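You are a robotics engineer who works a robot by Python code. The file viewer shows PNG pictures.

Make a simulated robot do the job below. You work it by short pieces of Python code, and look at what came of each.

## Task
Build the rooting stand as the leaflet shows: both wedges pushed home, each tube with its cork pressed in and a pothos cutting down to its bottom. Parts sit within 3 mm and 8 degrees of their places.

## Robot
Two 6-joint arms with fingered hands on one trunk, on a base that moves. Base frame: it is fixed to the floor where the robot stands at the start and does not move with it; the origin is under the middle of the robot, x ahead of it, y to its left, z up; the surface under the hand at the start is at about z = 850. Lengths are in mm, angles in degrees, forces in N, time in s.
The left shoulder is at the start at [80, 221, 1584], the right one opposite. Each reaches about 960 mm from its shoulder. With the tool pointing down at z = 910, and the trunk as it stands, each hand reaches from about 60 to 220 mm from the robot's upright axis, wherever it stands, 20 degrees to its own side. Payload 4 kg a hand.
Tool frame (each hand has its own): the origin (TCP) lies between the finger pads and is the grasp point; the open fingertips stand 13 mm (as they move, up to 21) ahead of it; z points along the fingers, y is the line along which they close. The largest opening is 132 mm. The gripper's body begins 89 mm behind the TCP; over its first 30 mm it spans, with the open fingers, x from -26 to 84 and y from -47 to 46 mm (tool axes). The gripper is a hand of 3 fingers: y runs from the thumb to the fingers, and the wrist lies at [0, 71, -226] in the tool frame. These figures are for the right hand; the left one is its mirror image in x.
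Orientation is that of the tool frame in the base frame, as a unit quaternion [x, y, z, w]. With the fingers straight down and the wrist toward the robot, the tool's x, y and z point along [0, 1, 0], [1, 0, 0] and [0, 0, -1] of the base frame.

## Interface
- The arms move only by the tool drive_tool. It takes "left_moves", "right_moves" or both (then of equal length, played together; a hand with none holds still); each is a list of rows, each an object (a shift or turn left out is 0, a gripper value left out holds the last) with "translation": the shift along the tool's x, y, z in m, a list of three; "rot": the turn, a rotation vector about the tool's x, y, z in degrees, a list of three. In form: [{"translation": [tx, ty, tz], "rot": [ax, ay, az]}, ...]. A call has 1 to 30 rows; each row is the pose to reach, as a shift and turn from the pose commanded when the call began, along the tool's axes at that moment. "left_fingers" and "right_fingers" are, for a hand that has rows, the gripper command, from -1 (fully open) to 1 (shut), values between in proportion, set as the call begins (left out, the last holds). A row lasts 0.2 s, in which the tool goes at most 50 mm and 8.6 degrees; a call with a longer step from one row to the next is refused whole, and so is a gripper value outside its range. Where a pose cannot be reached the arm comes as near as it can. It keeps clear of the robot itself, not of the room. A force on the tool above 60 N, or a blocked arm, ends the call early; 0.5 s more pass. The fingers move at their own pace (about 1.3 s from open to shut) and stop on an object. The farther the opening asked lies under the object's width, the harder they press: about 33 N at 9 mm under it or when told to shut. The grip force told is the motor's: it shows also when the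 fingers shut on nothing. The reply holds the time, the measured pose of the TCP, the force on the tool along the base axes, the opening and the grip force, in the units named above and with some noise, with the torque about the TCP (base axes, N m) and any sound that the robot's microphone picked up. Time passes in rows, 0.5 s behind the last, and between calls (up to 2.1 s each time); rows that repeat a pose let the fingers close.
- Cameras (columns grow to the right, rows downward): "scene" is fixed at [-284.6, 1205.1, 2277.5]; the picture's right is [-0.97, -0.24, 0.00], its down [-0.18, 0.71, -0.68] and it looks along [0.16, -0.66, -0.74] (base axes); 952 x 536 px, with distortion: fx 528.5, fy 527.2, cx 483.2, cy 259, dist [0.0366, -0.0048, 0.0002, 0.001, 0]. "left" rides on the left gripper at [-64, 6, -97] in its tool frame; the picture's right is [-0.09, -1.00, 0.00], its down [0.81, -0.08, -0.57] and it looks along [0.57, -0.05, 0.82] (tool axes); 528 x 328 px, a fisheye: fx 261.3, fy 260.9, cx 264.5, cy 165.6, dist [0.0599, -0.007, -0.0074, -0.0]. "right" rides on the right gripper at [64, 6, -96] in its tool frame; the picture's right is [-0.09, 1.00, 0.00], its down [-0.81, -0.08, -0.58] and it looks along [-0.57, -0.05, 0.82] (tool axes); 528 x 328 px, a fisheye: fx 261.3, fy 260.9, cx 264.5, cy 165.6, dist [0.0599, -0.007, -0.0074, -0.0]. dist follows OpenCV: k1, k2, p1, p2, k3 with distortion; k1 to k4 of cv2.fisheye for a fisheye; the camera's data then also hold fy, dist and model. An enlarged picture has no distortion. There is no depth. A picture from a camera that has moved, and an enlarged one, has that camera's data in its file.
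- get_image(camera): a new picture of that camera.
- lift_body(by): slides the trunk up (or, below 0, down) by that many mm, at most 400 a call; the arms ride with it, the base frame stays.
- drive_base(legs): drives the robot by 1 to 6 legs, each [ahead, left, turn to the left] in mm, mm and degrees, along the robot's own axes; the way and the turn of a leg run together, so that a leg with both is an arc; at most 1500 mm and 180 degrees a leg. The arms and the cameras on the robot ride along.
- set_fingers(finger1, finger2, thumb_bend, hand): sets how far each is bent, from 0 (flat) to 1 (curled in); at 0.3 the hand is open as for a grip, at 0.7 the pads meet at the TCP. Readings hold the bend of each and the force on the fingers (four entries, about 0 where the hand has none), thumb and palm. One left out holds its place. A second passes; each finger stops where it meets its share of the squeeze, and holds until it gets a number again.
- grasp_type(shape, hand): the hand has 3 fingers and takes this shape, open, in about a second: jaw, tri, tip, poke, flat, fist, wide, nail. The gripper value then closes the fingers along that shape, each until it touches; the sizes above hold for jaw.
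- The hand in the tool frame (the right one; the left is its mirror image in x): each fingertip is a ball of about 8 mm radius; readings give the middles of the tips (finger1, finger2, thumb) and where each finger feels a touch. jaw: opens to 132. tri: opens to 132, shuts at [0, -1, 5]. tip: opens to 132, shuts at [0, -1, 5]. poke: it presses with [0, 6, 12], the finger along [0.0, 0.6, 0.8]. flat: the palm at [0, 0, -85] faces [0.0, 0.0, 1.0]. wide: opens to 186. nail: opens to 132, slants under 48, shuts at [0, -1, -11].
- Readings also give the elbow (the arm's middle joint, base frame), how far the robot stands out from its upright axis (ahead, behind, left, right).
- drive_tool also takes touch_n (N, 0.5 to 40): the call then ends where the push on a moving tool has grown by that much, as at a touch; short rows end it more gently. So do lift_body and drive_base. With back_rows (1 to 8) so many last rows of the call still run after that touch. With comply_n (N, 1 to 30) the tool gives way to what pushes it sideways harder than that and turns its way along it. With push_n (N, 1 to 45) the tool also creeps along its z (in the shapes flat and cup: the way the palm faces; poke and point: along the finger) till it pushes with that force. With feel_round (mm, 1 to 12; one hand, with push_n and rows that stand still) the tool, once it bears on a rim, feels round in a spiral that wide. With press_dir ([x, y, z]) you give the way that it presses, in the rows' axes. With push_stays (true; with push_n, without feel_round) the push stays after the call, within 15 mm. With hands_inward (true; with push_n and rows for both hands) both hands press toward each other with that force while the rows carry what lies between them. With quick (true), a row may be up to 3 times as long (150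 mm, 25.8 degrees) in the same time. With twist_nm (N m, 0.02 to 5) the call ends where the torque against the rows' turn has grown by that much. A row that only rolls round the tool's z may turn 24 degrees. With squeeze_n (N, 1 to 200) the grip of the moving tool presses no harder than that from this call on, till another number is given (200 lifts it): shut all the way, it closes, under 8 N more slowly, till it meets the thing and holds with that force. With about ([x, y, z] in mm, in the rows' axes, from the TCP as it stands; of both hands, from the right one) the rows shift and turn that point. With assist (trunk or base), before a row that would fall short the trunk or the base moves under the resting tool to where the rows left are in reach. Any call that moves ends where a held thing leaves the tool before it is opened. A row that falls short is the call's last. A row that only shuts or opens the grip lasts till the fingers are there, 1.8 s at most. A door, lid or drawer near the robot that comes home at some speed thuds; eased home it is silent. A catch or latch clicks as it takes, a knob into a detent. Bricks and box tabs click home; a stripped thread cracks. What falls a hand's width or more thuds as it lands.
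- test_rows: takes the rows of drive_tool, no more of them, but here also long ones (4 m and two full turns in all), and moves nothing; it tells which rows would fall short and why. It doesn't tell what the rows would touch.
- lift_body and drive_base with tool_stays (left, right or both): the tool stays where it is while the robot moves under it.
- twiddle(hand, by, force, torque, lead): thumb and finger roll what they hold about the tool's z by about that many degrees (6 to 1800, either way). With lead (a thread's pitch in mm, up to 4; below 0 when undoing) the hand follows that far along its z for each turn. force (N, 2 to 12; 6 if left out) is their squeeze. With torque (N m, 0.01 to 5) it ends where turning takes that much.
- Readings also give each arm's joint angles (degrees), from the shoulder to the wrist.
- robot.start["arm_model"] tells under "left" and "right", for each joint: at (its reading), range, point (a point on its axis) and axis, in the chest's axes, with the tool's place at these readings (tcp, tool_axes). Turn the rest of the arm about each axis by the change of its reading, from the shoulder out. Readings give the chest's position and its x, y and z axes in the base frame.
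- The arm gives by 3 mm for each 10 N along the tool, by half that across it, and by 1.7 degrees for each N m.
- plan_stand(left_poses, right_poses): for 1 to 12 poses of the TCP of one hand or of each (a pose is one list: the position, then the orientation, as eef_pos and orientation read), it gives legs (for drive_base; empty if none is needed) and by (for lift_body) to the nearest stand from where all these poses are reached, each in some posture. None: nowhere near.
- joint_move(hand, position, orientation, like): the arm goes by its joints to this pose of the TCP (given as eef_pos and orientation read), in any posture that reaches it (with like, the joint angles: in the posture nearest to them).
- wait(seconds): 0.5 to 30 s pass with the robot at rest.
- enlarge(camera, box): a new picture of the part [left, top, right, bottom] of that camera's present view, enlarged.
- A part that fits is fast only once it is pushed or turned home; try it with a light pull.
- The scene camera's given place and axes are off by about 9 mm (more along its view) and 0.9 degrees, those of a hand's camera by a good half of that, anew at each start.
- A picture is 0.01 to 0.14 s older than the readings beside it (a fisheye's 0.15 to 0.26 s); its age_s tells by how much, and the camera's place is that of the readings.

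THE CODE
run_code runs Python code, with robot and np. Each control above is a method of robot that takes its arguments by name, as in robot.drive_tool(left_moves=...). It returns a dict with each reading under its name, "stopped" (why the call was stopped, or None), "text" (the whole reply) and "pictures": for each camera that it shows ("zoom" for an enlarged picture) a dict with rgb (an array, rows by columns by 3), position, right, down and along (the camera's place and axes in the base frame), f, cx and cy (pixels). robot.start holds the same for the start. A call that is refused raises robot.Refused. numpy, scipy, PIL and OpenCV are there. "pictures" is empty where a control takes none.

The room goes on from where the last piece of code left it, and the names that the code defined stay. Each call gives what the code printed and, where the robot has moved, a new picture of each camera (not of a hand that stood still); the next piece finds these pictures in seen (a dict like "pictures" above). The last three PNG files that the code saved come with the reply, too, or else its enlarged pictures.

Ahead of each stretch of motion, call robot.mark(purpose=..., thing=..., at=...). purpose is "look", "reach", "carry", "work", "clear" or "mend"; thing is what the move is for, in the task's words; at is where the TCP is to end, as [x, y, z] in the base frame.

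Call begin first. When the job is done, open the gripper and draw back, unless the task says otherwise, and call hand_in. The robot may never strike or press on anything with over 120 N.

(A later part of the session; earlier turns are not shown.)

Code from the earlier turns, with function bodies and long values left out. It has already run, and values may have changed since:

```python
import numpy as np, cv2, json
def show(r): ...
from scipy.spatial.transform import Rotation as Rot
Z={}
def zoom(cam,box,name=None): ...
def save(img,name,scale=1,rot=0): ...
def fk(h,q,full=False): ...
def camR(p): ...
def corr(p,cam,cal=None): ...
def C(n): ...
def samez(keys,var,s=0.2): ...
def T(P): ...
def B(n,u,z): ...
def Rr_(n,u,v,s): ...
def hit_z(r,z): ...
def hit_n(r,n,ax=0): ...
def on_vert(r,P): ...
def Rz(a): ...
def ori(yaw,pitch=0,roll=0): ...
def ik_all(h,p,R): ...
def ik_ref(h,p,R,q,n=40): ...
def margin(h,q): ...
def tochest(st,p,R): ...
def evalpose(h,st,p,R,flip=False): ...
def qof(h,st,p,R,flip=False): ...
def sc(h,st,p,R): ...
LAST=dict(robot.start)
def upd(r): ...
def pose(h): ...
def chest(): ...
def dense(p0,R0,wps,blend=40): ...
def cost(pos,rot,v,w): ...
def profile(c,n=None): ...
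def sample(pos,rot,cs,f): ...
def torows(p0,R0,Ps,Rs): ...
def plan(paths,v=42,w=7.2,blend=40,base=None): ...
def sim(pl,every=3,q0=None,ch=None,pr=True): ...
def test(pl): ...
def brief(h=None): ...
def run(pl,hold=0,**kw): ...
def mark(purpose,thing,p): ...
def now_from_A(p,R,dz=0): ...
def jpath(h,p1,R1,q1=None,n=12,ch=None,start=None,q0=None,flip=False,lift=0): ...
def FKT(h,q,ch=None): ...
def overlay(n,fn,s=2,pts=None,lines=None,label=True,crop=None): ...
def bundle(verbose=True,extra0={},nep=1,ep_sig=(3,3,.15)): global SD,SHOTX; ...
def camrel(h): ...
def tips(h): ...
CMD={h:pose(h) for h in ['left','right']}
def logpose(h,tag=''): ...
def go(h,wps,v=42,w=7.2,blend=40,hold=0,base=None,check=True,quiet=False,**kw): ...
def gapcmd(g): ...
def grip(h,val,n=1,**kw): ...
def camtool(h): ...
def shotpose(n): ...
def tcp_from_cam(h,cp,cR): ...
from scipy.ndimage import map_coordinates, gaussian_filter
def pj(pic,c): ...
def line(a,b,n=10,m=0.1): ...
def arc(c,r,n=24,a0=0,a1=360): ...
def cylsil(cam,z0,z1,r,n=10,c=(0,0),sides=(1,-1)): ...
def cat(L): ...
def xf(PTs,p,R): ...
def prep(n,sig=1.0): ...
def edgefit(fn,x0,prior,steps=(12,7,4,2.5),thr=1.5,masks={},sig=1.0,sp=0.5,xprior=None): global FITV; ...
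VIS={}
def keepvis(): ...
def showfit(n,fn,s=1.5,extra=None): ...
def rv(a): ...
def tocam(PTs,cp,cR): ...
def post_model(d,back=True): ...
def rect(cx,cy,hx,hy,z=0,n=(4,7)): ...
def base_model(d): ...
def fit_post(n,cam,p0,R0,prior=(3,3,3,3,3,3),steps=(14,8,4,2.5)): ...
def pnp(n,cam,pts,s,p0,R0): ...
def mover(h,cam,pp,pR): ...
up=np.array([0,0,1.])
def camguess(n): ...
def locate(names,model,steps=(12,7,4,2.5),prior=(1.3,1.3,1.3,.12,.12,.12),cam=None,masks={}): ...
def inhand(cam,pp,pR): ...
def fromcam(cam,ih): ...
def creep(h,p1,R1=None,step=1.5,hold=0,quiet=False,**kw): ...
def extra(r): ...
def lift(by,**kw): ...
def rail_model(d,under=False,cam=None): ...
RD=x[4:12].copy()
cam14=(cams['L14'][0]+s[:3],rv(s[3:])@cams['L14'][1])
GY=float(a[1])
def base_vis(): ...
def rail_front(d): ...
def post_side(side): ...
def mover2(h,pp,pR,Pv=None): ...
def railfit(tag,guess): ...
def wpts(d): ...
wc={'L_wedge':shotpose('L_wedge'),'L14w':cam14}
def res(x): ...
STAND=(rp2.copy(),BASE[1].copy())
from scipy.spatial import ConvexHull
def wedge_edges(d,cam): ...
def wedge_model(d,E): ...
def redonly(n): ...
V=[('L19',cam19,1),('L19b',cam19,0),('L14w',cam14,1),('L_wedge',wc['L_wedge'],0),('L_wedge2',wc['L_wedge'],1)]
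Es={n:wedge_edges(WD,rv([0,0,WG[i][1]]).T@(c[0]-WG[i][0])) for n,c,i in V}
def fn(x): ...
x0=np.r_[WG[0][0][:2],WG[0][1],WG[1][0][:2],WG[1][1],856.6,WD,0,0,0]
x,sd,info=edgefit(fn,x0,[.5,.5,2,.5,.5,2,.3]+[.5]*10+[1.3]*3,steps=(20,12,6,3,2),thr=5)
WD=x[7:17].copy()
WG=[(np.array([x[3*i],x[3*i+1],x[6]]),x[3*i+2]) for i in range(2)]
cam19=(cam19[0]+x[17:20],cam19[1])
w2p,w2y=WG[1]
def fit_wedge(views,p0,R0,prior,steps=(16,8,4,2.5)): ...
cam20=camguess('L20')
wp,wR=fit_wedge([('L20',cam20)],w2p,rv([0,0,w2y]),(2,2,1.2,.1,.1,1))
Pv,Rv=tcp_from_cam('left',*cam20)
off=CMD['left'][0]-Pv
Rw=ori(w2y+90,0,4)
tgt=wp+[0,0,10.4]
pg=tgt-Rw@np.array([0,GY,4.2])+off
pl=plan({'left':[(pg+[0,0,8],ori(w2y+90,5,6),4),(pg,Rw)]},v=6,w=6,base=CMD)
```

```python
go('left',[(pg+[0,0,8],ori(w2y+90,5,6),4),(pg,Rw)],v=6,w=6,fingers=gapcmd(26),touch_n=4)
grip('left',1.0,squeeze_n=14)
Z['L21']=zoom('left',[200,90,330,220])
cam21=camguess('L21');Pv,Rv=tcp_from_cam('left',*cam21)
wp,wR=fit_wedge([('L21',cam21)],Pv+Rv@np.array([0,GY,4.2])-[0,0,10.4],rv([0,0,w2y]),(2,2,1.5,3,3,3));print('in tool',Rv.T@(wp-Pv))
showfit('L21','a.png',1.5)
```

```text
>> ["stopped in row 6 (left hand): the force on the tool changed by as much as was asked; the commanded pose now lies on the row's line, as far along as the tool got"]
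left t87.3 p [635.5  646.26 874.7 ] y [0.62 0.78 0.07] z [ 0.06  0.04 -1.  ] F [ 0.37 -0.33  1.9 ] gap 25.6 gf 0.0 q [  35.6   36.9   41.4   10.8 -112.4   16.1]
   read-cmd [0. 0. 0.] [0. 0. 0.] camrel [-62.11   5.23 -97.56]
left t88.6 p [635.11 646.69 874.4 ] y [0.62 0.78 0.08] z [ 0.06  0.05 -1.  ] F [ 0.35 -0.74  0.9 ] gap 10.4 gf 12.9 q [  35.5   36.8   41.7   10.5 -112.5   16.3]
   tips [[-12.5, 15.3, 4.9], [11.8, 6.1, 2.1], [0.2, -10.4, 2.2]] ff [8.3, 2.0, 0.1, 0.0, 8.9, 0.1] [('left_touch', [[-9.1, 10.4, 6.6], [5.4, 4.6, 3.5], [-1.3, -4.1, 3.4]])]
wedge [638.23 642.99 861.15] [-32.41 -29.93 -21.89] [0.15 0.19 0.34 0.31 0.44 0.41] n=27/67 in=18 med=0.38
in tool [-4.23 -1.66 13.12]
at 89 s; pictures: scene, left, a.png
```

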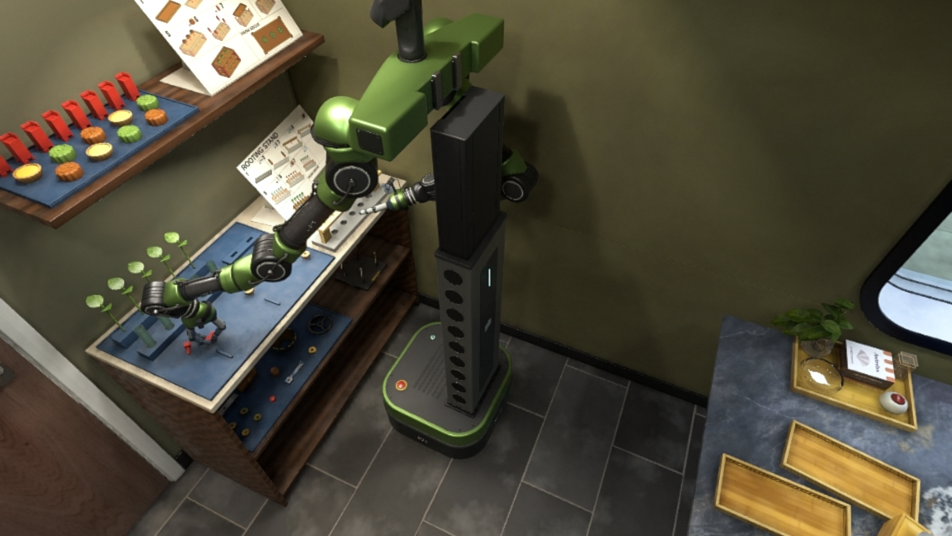

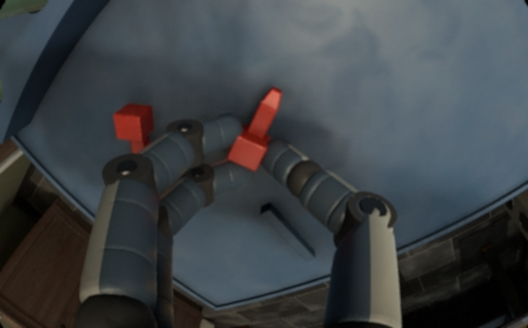

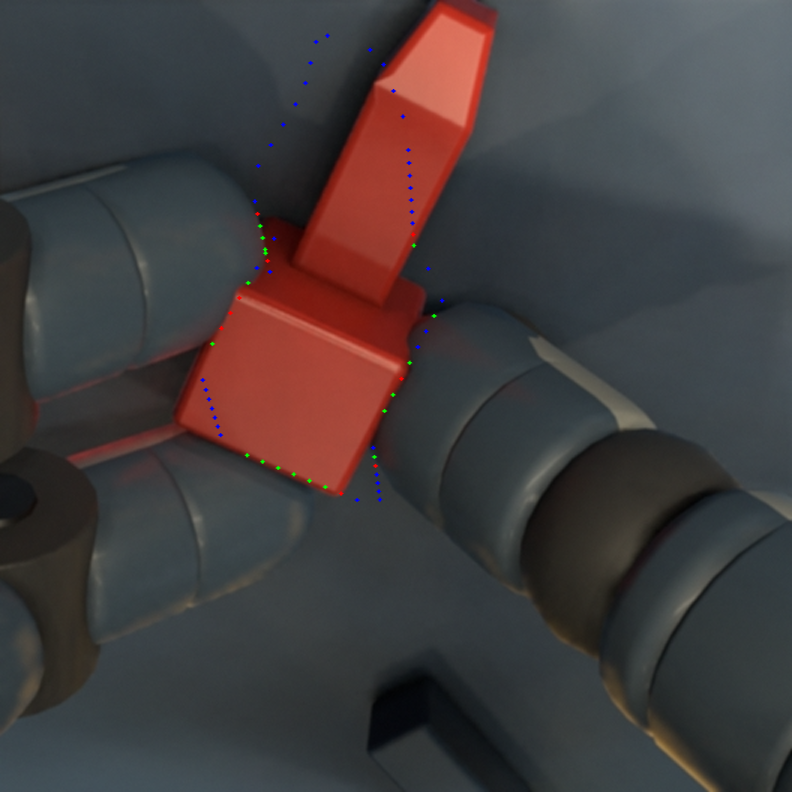

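```python
VIS.clear();o=wpts(WD)
wp,wR=pnp('L21',cam21,[(o['ftp'],(236,293)),(o['ftm'],(408,366)),(o['btm'],(338,494)),(o['btp'],(176,423)),(o['ktp'],(378,82)),(o['ktm'],(469,131)),(o['stp'],(294,262)),(o['stm'],(385,305)),(o['fbm'],(423,290))],1.5,np.array([637,650,857.]),rv([0,0,-58]))
print(wp,Rot.from_matrix(wR).as_euler('ZYX',degrees=True))
wp,wR=fit_wedge([('L21',cam21)],wp,wR,(1,1,1.5,2,2,2),steps=(5,3,2));print('in tool',Rv.T@(wp-Pv),Pv,CMD['left'][0])
for t in LAST['left_fingertips']: print('tip in wedge',wR.T@(Pv+Rv@(np.array(t)+[0,GY-.5,0])-wp))
showfit('L21','a.png',1.2)
Z['S21']=zoom('scene',[165,305,255,365]);save(Z['S21'],'b.png',1.2)
```

```text
pnp rms 1.86
[637.   650.52 855.7 ] [-57.69   1.85  -3.01]
wedge [637.26 650.44 856.14] [-57.87   1.94  -2.27] [0.09 0.16 0.21 1.03 0.64 0.2 ] n=55/67 in=45 med=0.28
in tool [ 1.27  3.14 18.42] [635.21 646.29 874.29] [635.5  646.26 874.7 ]
tip in wedge [ 7.96 16.48 15.72]
tip in wedge [-12.05  -0.32  16.12]
tip in wedge [  4.31 -12.07  15.03]
at 89 s; pictures: a.png, b.png
```

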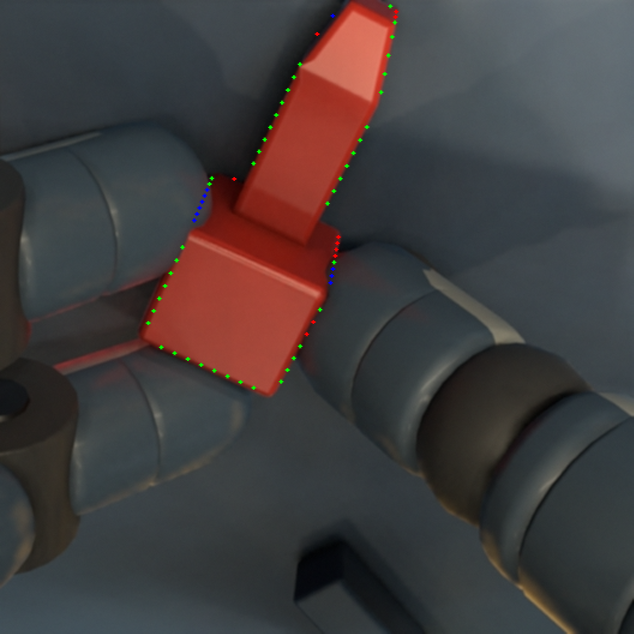

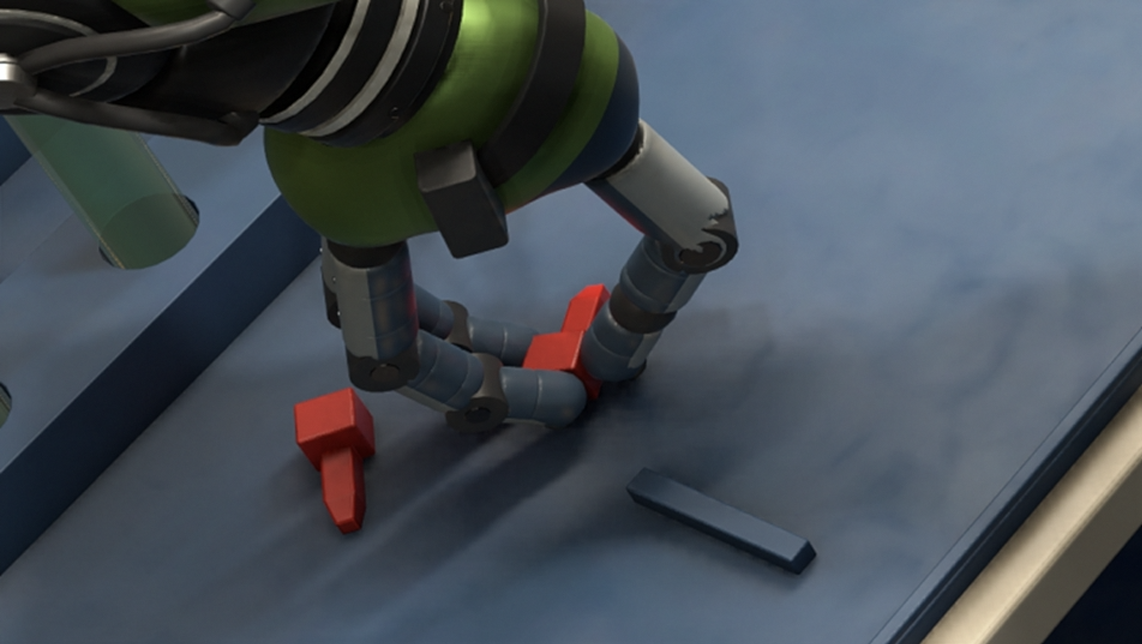

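```python
t0,Rm=camtool('left')
def ball_arc(c,r,dirv,half=60,n=12):
    """silhouette points of a ball (camera axes) round the image direction of dirv"""
    d=np.linalg.norm(c);w=c/d;a=dirv-w*(dirv@w);a/=np.linalg.norm(a);b=np.cross(w,a);cc=c*(1-r*r/d/d);rr=r*np.sqrt(1-r*r/d/d)
    an=np.radians(np.linspace(-half,half,n))[:,None]
    return cc+rr*(a*np.cos(an)+b*np.sin(an)),-a*np.sin(an)+b*np.cos(an)
FP={'L4_f':(72.1,[0,1]),'L4_t':(72.1,[2]),'L5':(57.8,[0,1,2]),'L10':(59.4,[0,1,2]),'L20':(36.6,[0,1,2]),'L14':(75.9,[0,1,2]),'L_rail':(132.2,[2]),'L_cork':(132.2,[2]),'L_tubes':(132.2,[0,1])}
def fn(x):
    out={}
    for n,(g,ids) in FP.items():
        L=[]
        for i in ids:
            c=np.array([[-12,g/2+8+x[5],5],[12,g/2+8+x[5],5],[0,-g/2-8.8-x[5],4.2]][i]);dv=np.array([0,-1 if i<2 else 1,0.25])
            L.append(ball_arc(Rm.T@(c-t0-x[:3]),x[3] if i<2 else x[4],Rm.T@dv,50))
        out[n]=cat(L)
    return out
x,sd,info=edgefit(fn,[0,0,0,8.5,9,0],[5,3,5,1,1,1],steps=(20,14,8,4,3),thr=2);keepvis();print(x,sd,info,'cam in tool',t0+x[:3])
showfit('L20','a.png',1.5);showfit('L_tubes','b.png',1.2);showfit('L4_f','c.png',1.2);VIS.clear()
```

```text
[-1.76 -1.64 -1.36  8.47  8.78  0.04] [0.11 0.1  0.17 0.14 0.14 0.13] n=189/228 in=121 med=0.58 cam in tool [ -70.81    2.12 -105.1 ]
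at 89 s; pictures: a.png, b.png, c.png
```

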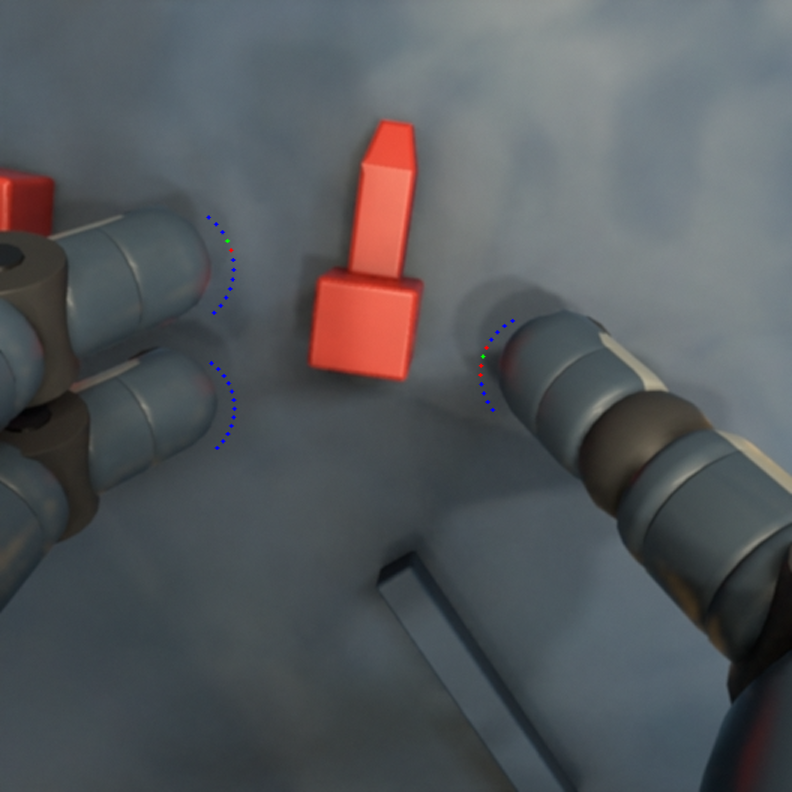

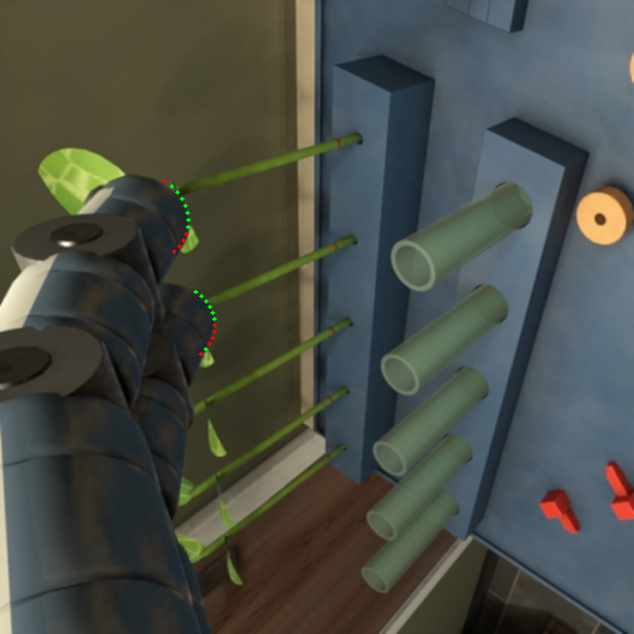

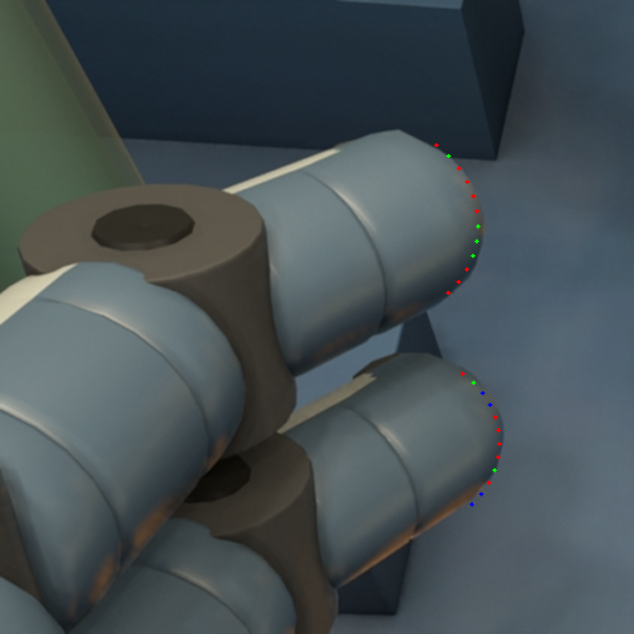

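```python
FP.pop('L20')
x,sd,info=edgefit(fn,x,[5,3,5,1,1,1],steps=(6,4,3),thr=2,xprior=[0,0,0,8.5,9,0]);print(x,sd,info,'cam in tool',t0+x[:3]);VIS.clear()
CT=t0+x[:3]
Z['L22']=zoom('left',[190,80,340,230]);print(Z['L22'].get('age_s'),Z['L22']['position'],Z['L21']['position'])
pts=cat([ball_arc(Rm.T@(np.array(t)-CT),8.5,np.array([1,0,0.]),180,40) for t in LAST['left_fingertips']])[0]
showfit('L22','a.png',1.6,extra=pj(Z['L22'],pts))
r=robot.get_image(camera='left');print(r['text'])
```

```text
[-2.   -1.66 -1.54  8.72  8.92  0.35] [0.11 0.1  0.16 0.15 0.16 0.15] n=182/192 in=128 med=0.64 cam in tool [ -71.05    2.1  -105.28]
0.223 [788.5 459.2 972.7] [788.5 459.2 972.7]
taken
at 89 s; pictures: a.png
```

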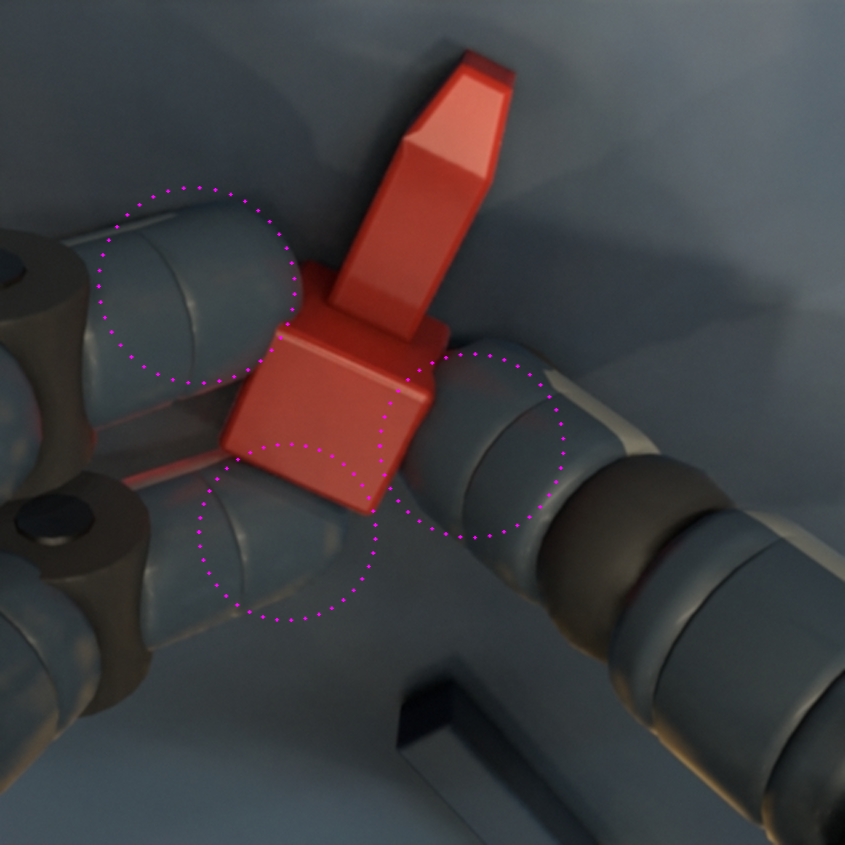

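```python
_camtool=camtool
def camtool(h):
    t,R=_camtool(h)
    return (CT.copy(),R) if h=='left' else (t,R)
GY=0.5
p,R=CMD['left']
mark('carry','first wedge',(548,-177,968))
go('left',[(p+[0,0,8],R,4),(p+[-6,-10,28],ori(w2y+94,5,12))],v=14,hold=1)
print(LAST['left_fingertips'],LAST['left_finger forces'],LAST.get('left_touch'))
ihw=inhand(cam21,wp,wR)
Z['L23']=zoom('left',[190,80,340,230]);cam23=camguess('L23')
wp,wR=fit_wedge([('L23',cam23)],*fromcam(cam23,ihw),(1.5,1.5,1.5,4,4,4),steps=(20,10,5,2.5));Pv,Rv=tcp_from_cam('left',*cam23)
print('in tool',Rv.T@(wp-Pv),Rv.T@wR)
showfit('L23','a.png',1.4)
```

```text
left hand would fall short: row 2, 3, 4 (row 2: joint 5 at its end (1 is at the shoulder); short by 5.0 mm and 1.0 degrees; the last pose is in reach with the trunk moved by 50.0 mm; with assist the robot looks for a place from which the rows are in reach)
left fingertips at the last pose, as now bent (base frame): [[762.0, 502.0, 903.0], [739.0, 513.0, 902.0], [735.0, 493.0, 899.0]]
l 0 [635 646 880] q [  35   38   41   11 -113   16] m2 e0.0 dq0 el [ 398  502 1216] wr [ 665  692 1110]
l 2 [630 638 899] q [  36   27   62   14 -116   21] m0 e0.0 dq9 el [ 354  472 1174] wr [ 632  671 1134]
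l 3 [629 636 903] q [  36   26   65   15 -116   22] m0 e0.0 dq3 el [ 347  467 1169] wr [ 625  666 1137]
left rows 4 min margin -0.8 max step 12.4
Traceback (most recent call last):
  File "code59", line 8, in <module>
    go('left',[(p+[0,0,8],R,4),(p+[-6,-10,28],ori(w2y+94,5,12))],v=14,hold=1)
    ~~^^^^^^^^^^^^^^^^^^^^^^^^^^^^^^^^^^^^^^^^^^^^^^^^^^^^^^^^^^^^^^^^^^^^^^^
  File "code28", line 13, in go
    print(t);sim(pl,2);raise RuntimeError('not in reach')
                       ^^^^^^^^^^^^^^^^^^^^^^^^^^^^^^^^^^
RuntimeError: not in reach
at 89 s; pictures: scene
```

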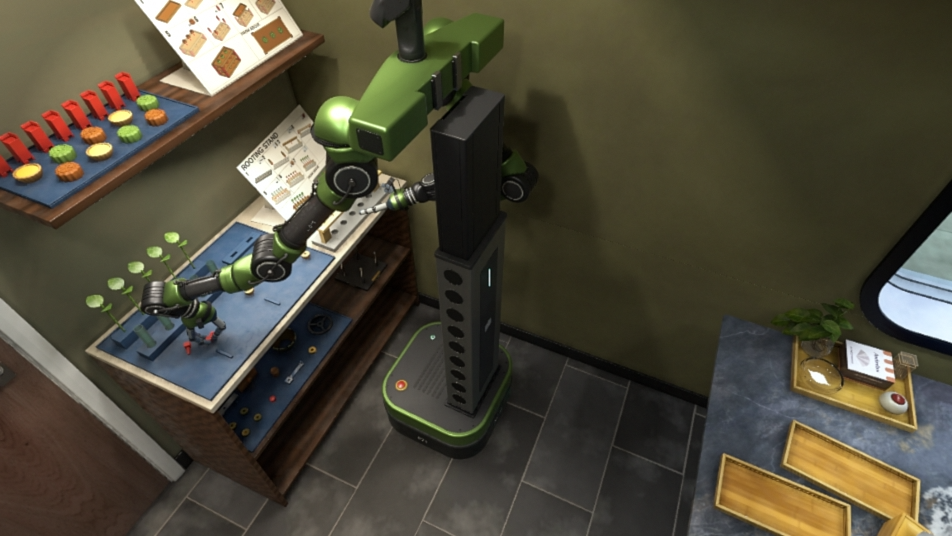

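```python
go('left',[(p+[0,0,8],ori(w2y+91,4,7),4),(p+[-8,-14,30],ori(w2y+104,8,18))],v=14,hold=1)
print(LAST['left_fingertips'],LAST['left_finger forces'],LAST.get('left_touch'))
ihw=inhand(cam21,wp,wR)
Z['L23']=zoom('left',[190,80,340,230]);cam23=camguess('L23')
wp,wR=fit_wedge([('L23',cam23)],*fromcam(cam23,ihw),(1.5,1.5,1.5,4,4,4),steps=(20,10,5,2.5));Pv,Rv=tcp_from_cam('left',*cam23)
print('in tool',Rv.T@(wp-Pv),Rv.T@wR)
showfit('L23','a.png',1.4)
```

```text
left t90.1 p [627.6  632.83 905.6 ] y [0.36 0.88 0.31] z [ 0.25  0.23 -0.94] F [ 0.04  0.31 -0.4 ] gap 8.2 gf 13.0 q [  35.6   18.5   76.9   18.  -110.3   32. ]
   read-cmd [0.1  0.57 0.9 ] [ 0.4   0.2  -0.01] camrel [-62.72   5.32 -96.58]
[[-11.6, 14.7, 6.5], [12.1, 5.4, 3.2], [-0.4, -10.8, 3.0]] [9.6, 1.9, 0.0, 0.1, 10.3, 0.0] [[-9.4, 9.1, 4.6], [5.1, 4.1, 3.2], [-2.2, -5.5, 4.0]]
wedge [631.88 640.84 889.76] [-43.25   3.68  11.6 ] [0.07 0.1  0.28 0.52 0.62 0.2 ] n=57/67 in=48 med=0.36
in tool [-1.02  2.41 15.53] [[-0.93 -0.34 -0.13]
 [-0.36  0.93  0.1 ]
 [ 0.08  0.14 -0.99]]
at 90 s; pictures: scene, left, a.png
```

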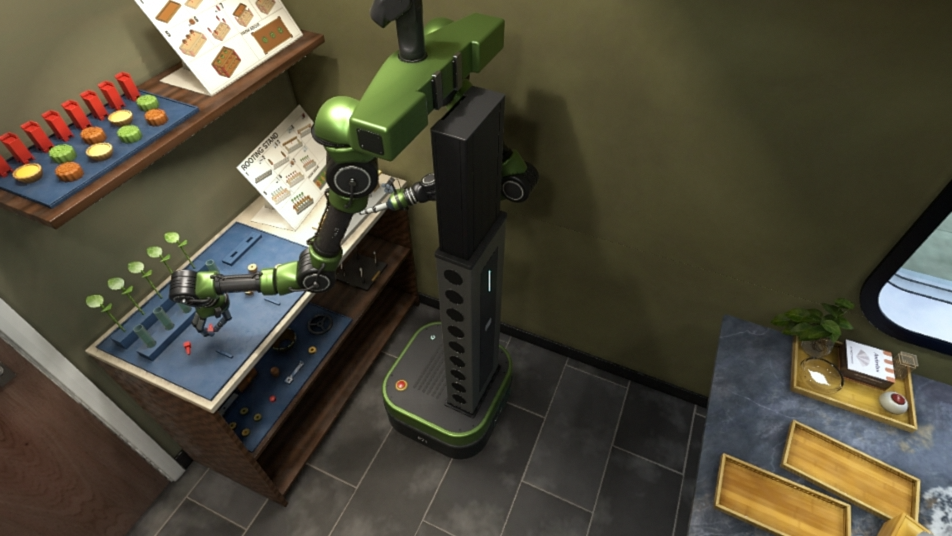

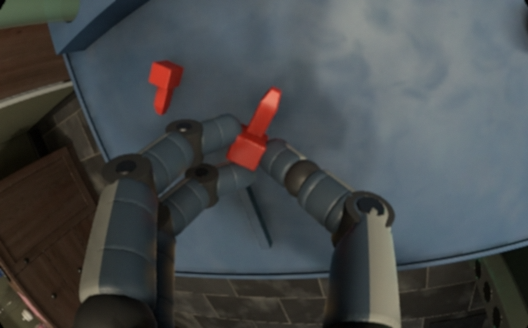

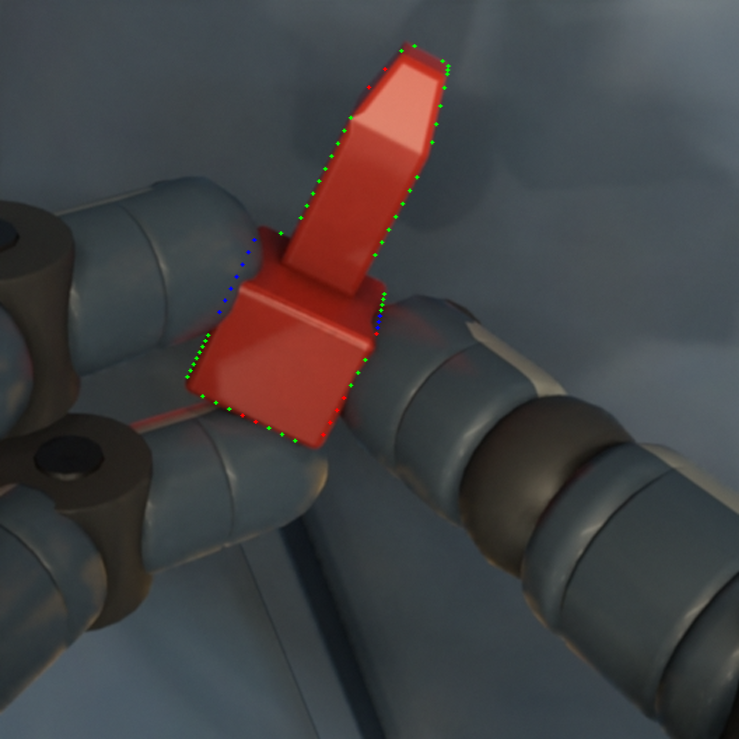

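```python
ihw=inhand(cam23,wp,wR);wt=(Rv.T@(wp-Pv),Rv.T@wR)
def tcp_for(part_in_tool,tp,tR):
    R=tR@part_in_tool[1].T;return np.array(tp,float)-R@part_in_tool[0],R
def S_(x,y,z): return STAND[0]+STAND[1]@np.array([x,y,z],float)   # rail top centre axes
pw,Rw=tcp_for(wt,S_(-5-8-31.6,-160.4,3),STAND[1]);print(pw,Rw[:,1],Rw[:,2])
W=[((590,450,1010),ori(80,10,22),100),((540,150,1025),ori(100,5,12),100),(pw+[-3,25,35],Rw,25),(pw,Rw)]
pl=plan({'left':W},base=CMD);sim(pl,5)
go('left',W,hold=1)
Z['L24']=zoom('left',[170,0,370,200]);Z['L24w']=zoom('left',[0,0,200,160]);Z['R24']=zoom('right',[370,30,490,150])
save(Z['L24'],'a.png',1.6);save(Z['R24'],'b.png',1.3)
```

```text
[ 540.13 -182.12  968.54] [-0.37  0.92  0.1 ] [ 0.08  0.14 -0.99]
l 0 [625 619 912] q [  34   17   79   19 -111   35] m4 e0.0 dq2 el [ 309  435 1144] wr [ 593  629 1147]
l 5 [590 446 999] q [  14    2  114   23 -113   75] m1 e0.0 dq8 el [ 234  363 1117] wr [ 550  439 1232]
l 10 [ 556  247 1020] q [ -16    0  120   22 -104  116] m11 e0.0 dq7 el [ 224  341 1116] wr [ 527  255 1255]
l 15 [ 539   44 1018] q [-41  11 106  12 -89 146] m25 e0.0 dq4 el [ 267  281 1129] wr [ 508   68 1251]
l 20 [ 538 -157  998] q [-57  31  72   1 -68 166] m6 e0.0 dq9 el [ 308  163 1188] wr [ 494 -124 1228]
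l 22 [ 540 -182  969] q [-58  35  61   0 -61 167] m5 e0.0 dq3 el [ 315  144 1204] wr [ 496 -149 1198]
left rows 23 min margin 1.0 max step 9.2
left t95.3 p [ 538.77 -184.35  965.9 ] y [-0.37  0.92  0.11] z [ 0.08  0.15 -0.98] F [-1.29  0.35  2.2 ] gap 8.2 gf 13.6 q [-58.9  34.3  61.1  -0.5 -60.9 167.5]
   read-cmd [-1.36 -2.22 -2.64] [ 0.55 -0.11 -0.07] camrel [-63.73   5.93 -95.69]
at 95 s; pictures: scene, left, a.png, b.png
```

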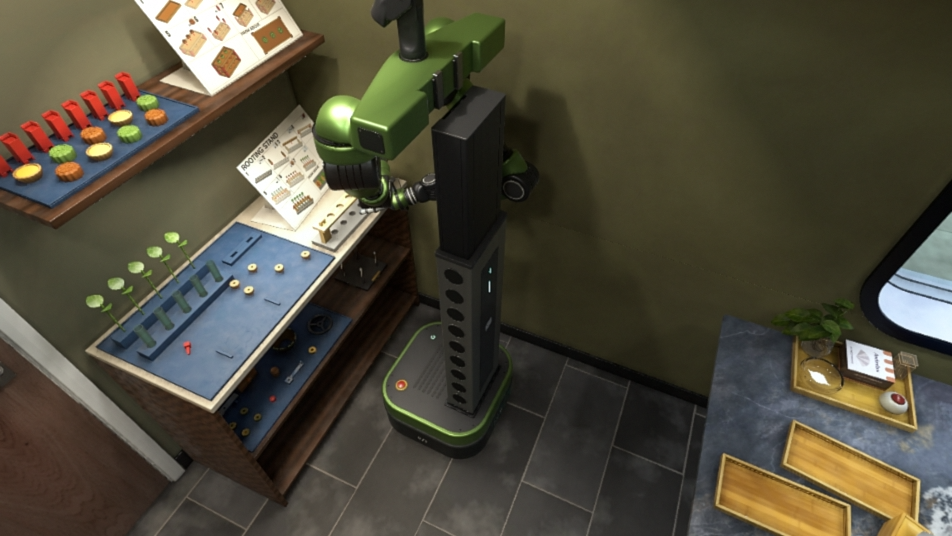

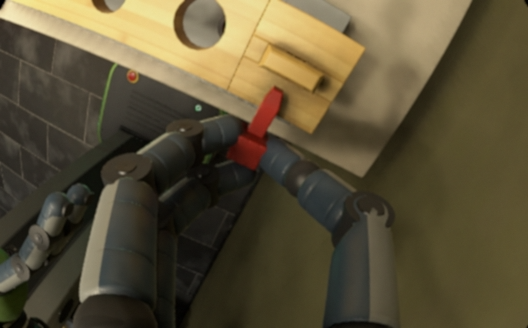

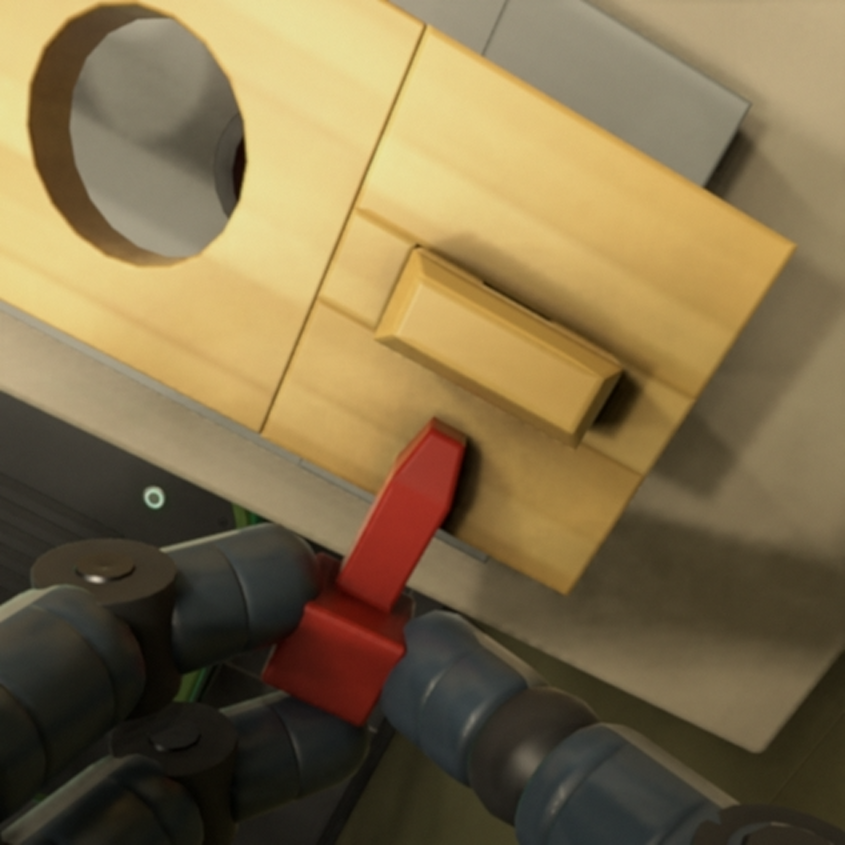

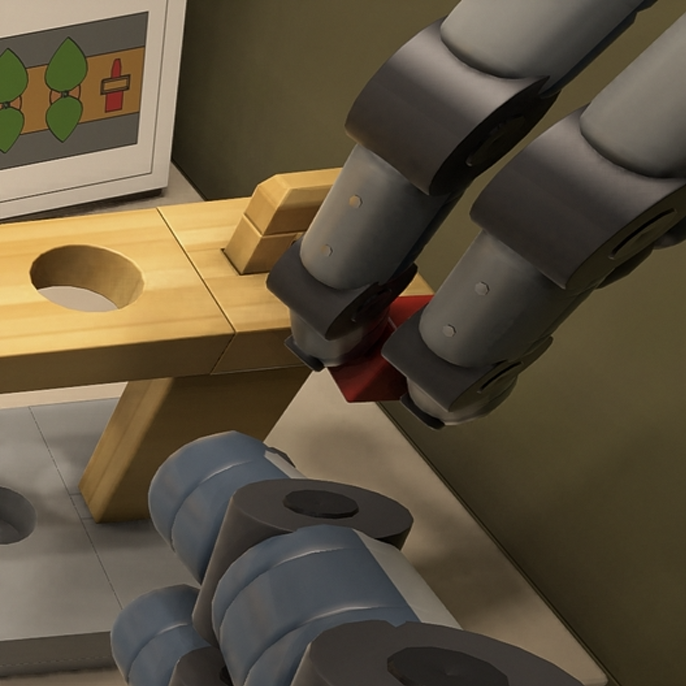

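```python
def rail_top(): return xf(cat([line((-25.05,-186,0),(-25.05,186,0),90,.01),line((25.05,-186,0),(25.05,186,0),90,.01),line((-25,-186.6,0),(25,-186.6,0),14),line((-25,186.6,0),(25,186.6,0),14)]+[arc((0,RD[2]*k,0),RD[3],28) for k in range(-2,3)]),*STAND)
cam24=locate(['L24','L24w'],rail_top(),steps=(20,10,5,2.5))
def fit_tenon(n,cam,side):
    def fn(x): return {n:tocam(xf(cat([line((-5,-13,15.2),(-5,13,15.2),10),line((5,-13,15.2),(5,13,15.2),10),line((-5,13.1,15.2),(5,13.1,15.2),5,.2),line((-5,-13.1,15.2),(5,-13.1,15.2),5,.2)]),S_(x[0],side*160.4+x[1],0),STAND[1]),*cam)}
    x,sd,info=edgefit(fn,np.zeros(2),[.5,.5],steps=(6,4,2.5));keepvis();print('tenon',x,info);return x
tx=fit_tenon('L24',cam24,-1)
wp,wR=fit_wedge([('L24',cam24)],*fromcam(cam24,ihw),(1,1,.7,4,4,4),steps=(20,10,5,2.5))
def wrel(wp,wR,side):
    o=np.array([0,side*160.4,0]);a=STAND[1].T@(wp-STAND[0])-o;b=STAND[1].T@(wp+wR@[31.6,0,0]-STAND[0])-o
    print('head',a,'tip',b,'gap head-tenon %.1f'%(-5-a[0]-7.04),Rot.from_matrix(STAND[1].T@wR).as_euler('ZYX',degrees=True))
wrel(wp,wR,-1)
showfit('L24','a.png',1.5);VIS.clear()
```

```text
cam [12.77  0.04 -0.91  0.19  4.24 -0.22] [0.46 0.08 0.11 0.03 0.21 0.01] n=275/696 in=234 med=0.45
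tenon [-0.09 -0.22] n=21/30 in=17 med=0.17
wedge [ 540.17 -177.51  949.05] [-1.25  5.9   0.7 ] [0.15 0.07 0.55 0.34 1.57 0.19] n=57/68 in=48 med=0.35
head [-45.87  -0.15  -1.54] tip [-14.45  -1.15  -4.79] gap head-tenon 33.8 [-1.81  5.9   0.7 ]
at 95 s; pictures: a.png
```

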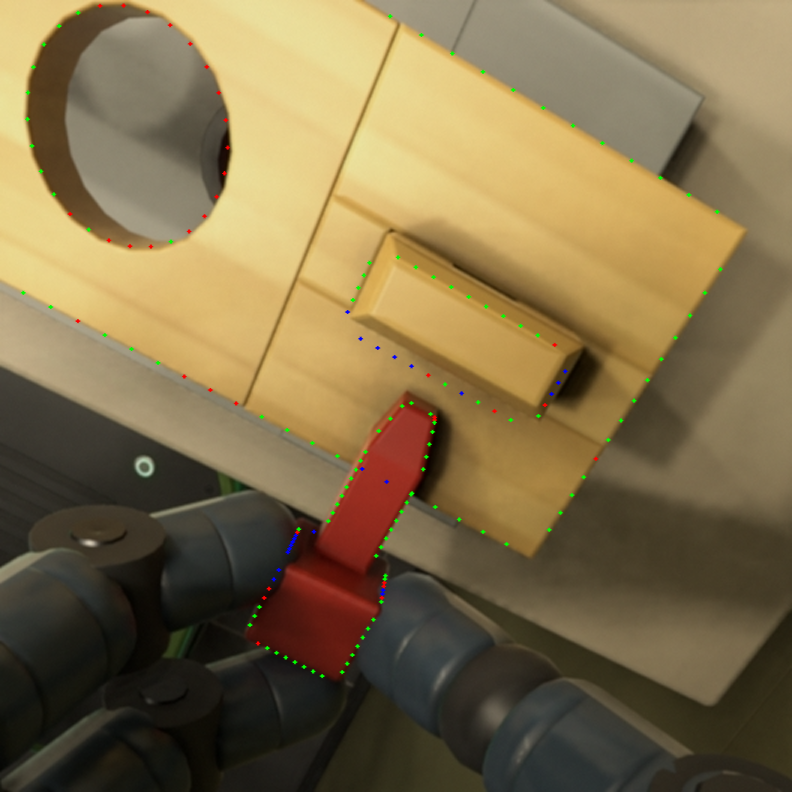

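```python
import inspect
def edgefit(fn,x0,prior,steps=(12,7,4,2.5),thr=1.5,masks={},sig=1.0,sp=0.7,xprior=None):
    x=np.array(x0,float);xp=x.copy() if xprior is None else np.array(xprior,float);prior=np.array(prior,float)
    for Wd in steps:
        M={};D=fn(x)
        for n,(P,Tn) in D.items():
            pic=prep(n,sig);uv=pj(pic,P);t=pj(pic,P+0.05*Tn)-uv;t/=np.linalg.norm(t,axis=1)[:,None];nr=np.stack([-t[:,1],t[:,0]],1)
            s=np.arange(-Wd-1,Wd+1.01,0.25);prof=0
            for k in(-2,0,2):
                q=uv[:,None,:]+nr[:,None,:]*s[None,:,None]+t[:,None,:]*k
                prof=prof+np.stack([map_coordinates(pic['_g'][...,c],[q[...,1],q[...,0]],order=1,mode='nearest') for c in range(3)],-1)/3
            g=np.linalg.norm(prof[:,4:]-prof[:,:-4],axis=2);ss=s[2:-2];g=gaussian_filter(g,(0,1.5))
            pk=np.zeros_like(g,bool);pk[:,1:-1]=(g[:,1:-1]>=g[:,:-2])&(g[:,1:-1]>g[:,2:])
            sc_=np.where(pk,np.sqrt(g)*np.exp(-0.5*(ss/(0.8*Wd))**2),0);i=sc_.argmax(1);ar=np.arange(len(i))
            ok=(sc_[ar,i]>0)&(g[ar,i]>thr);H,Wi=pic['rgb'].shape[:2];i=np.clip(i,1,g.shape[1]-2)
            a,b,c=g[ar,i-1],g[ar,i],g[ar,i+1];sub=np.clip(0.5*(a-c)/np.minimum(a-2*b+c,-1e-9),-.5,.5)*0.25
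            ok&=(uv[:,0]>3)&(uv[:,0]<Wi-4)&(uv[:,1]>3)&(uv[:,1]<H-4)&(P[:,2]>5)
            if n in masks: ok&=~masks[n][np.clip(uv[:,1].round().astype(int),0,H-1),np.clip(uv[:,0].round().astype(int),0,Wi-1)]
            M[n]=(ok,uv+nr*(ss[i]+sub)[:,None],nr)
        cs=max(0.8,Wd/4)
        def rr(x):
            D=fn(x);return {n:((pj(Z[n],D[n][0])-M[n][1])*M[n][2]).sum(1) for n in M}
        def rv_(x): rs=rr(x);return np.concatenate([rs[n][M[n][0]] for n in M])
        for it in range(8):
            r=rv_(x);J=np.stack([(rv_(x+prior*1e-3*e)-r)/1e-3 for e in np.eye(len(x))],1)
            w=1/(1+(r/cs)**2)**(1 if it<2 else 1.5)/(sp*max(1,Wd/5))**2
            A=J.T@(J*w[:,None])+np.eye(len(x));dx=-np.linalg.solve(A,J.T@(w*r)+(x-xp)/prior);x=x+dx*prior
    rs=rr(x);allr=rv_(x);sd=np.sqrt(np.diag(np.linalg.inv(A)))*prior
    global FITV;FITV={n:(pj(Z[n],fn(x)[n][0]),M[n][0],rs[n]) for n in M}
    return x,sd,'n=%d/%d in=%d med=%.2f'%(len(allr),sum(len(M[n][0]) for n in M),(np.abs(allr)<1).sum(),np.median(np.abs(allr)) if len(allr) else -1)
rp3,rR3=railfit('24',STAND[0])
```

```text
cam [-0.69 -0.46  0.19  0.08 -0.08 -0.14] [0.27 0.46 0.3  0.06 0.07 0.06] n=223/540 in=223 med=0.07
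rail [584.05 -16.61 950.95] [ 0.01 -2.5   0.13] n=352/870 in=338 med=0.18
at 95 s; pictures: a.png, b.png
```

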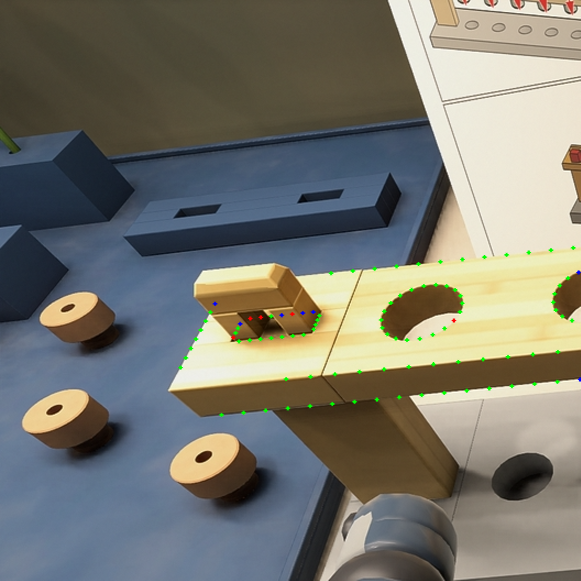

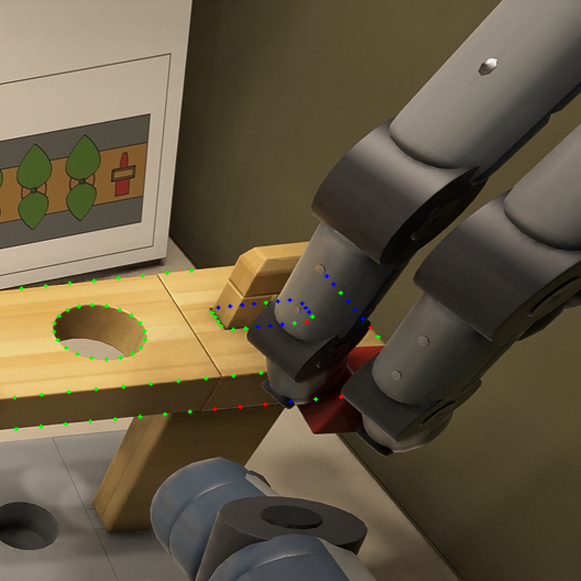

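```python
def rail_top(pose_=None): return xf(cat([line((-25.05,-186,0),(-25.05,186,0),90,.01),line((25.05,-186,0),(25.05,186,0),90,.01),line((-25,-186.6,0),(25,-186.6,0),14),line((-25,186.6,0),(25,186.6,0),14)]+[arc((0,RD[2]*k,0),RD[3],28) for k in range(-2,3)]),*(pose_ or STAND))
cam24=locate(['L24','L24w'],rail_top((rp3,rR3)),steps=(20,10,5,2.5))
tx=fit_tenon('L24',cam24,-1)
wp,wR=fit_wedge([('L24',cam24)],*fromcam(cam24,ihw),(1,1,.5,3,3,3),steps=(20,10,5,2.5))
wrel(wp,wR,-1);Pv,Rv=tcp_from_cam('left',*cam24);print(Pv,CMD['left'][0],pose('left')[0],'in tool',Rv.T@(wp-Pv))
showfit('L24','a.png',1.5);VIS.clear()
```

```text
cam [ 3.7  -0.06  0.77  0.21  0.14 -0.1 ] [0.25 0.09 0.09 0.03 0.11 0.01] n=275/696 in=220 med=0.55
tenon [-0.08 -0.27] n=25/30 in=19 med=0.25
wedge [ 542.15 -178.    948.87] [ 0.21 -0.01 -0.29] [0.17 0.08 0.34 0.37 1.09 0.2 ] n=52/68 in=44 med=0.31
head [-43.89  -0.66  -1.72] tip [-12.3   -0.85  -1.71] gap head-tenon 31.9 [-0.35 -0.01 -0.29]
[ 540.23 -182.2   963.65] [ 540.13 -182.12  968.54] [ 538.77 -184.35  965.9 ] in tool [-1.33  1.51 15.36]
at 95 s; pictures: a.png
```

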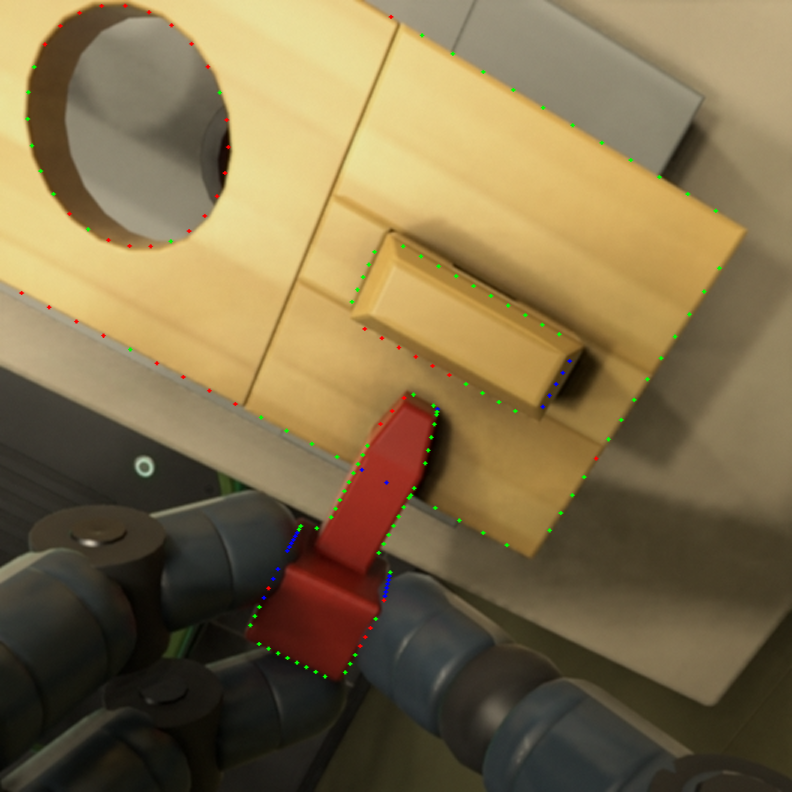

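```python
p,R=CMD['left'];ex=STAND[1][:,0];ey=STAND[1][:,1]
go('left',[(p+2.9*up+0.7*ey+1*ex,R,1),(p+2.9*up+0.7*ey+4*ex,R)],v=3,hold=1)
Z['L25']=zoom('left',[170,0,370,200]);Z['L25w']=zoom('left',[0,0,200,160])
ihw=inhand(cam24,wp,wR)
cam25=locate(['L25','L25w'],rail_top(),steps=(20,10,5,2.5))
tx=fit_tenon('L25',cam25,-1)
wp,wR=fit_wedge([('L25',cam25)],*fromcam(cam25,ihw),(1,1,.5,3,3,3),steps=(10,5,2.5))
wrel(wp,wR,-1)
showfit('L25','c.png',1.5);VIS.clear()
rp3,rR3=railfit('25',STAND[0])
```

```text
left t97.1 p [ 543.76 -181.81  965.4 ] y [-0.37  0.92  0.11] z [ 0.08  0.15 -0.98] F [-0.98 -0.2   1.9 ] gap 8.2 gf 13.9 q [-58.5  34.2  61.4  -0.1 -61.2 166.9]
   read-cmd [-0.36 -0.42 -6.04] [ 0.55 -0.11 -0.07] camrel [-63.05   6.7  -98.33]
cam [ 0.99 -2.93 -0.84  0.09  0.16 -0.54] [0.25 0.09 0.09 0.03 0.11 0.01] n=273/696 in=219 med=0.60
tenon [ 0.58 -0.29] n=25/30 in=20 med=0.37
wedge [ 543.52 -177.92  949.12] [-1.43 -1.5  -0.81] [0.17 0.09 0.34 0.41 1.18 0.22] n=55/68 in=43 med=0.53
head [-42.53  -0.6   -1.47] tip [-10.96  -1.7   -0.64] gap head-tenon 30.5 [-2.   -1.5  -0.81]
cam [-0.94 -0.11  0.36  0.07 -0.08 -0.13] [0.27 0.46 0.3  0.06 0.07 0.06] n=223/540 in=223 med=0.06
rail [585.78 -16.49 951.07] [-0.08 -1.38  0.6 ] n=351/870 in=336 med=0.17
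at 97 s; pictures: scene, left, c.png, a.png, b.png
```

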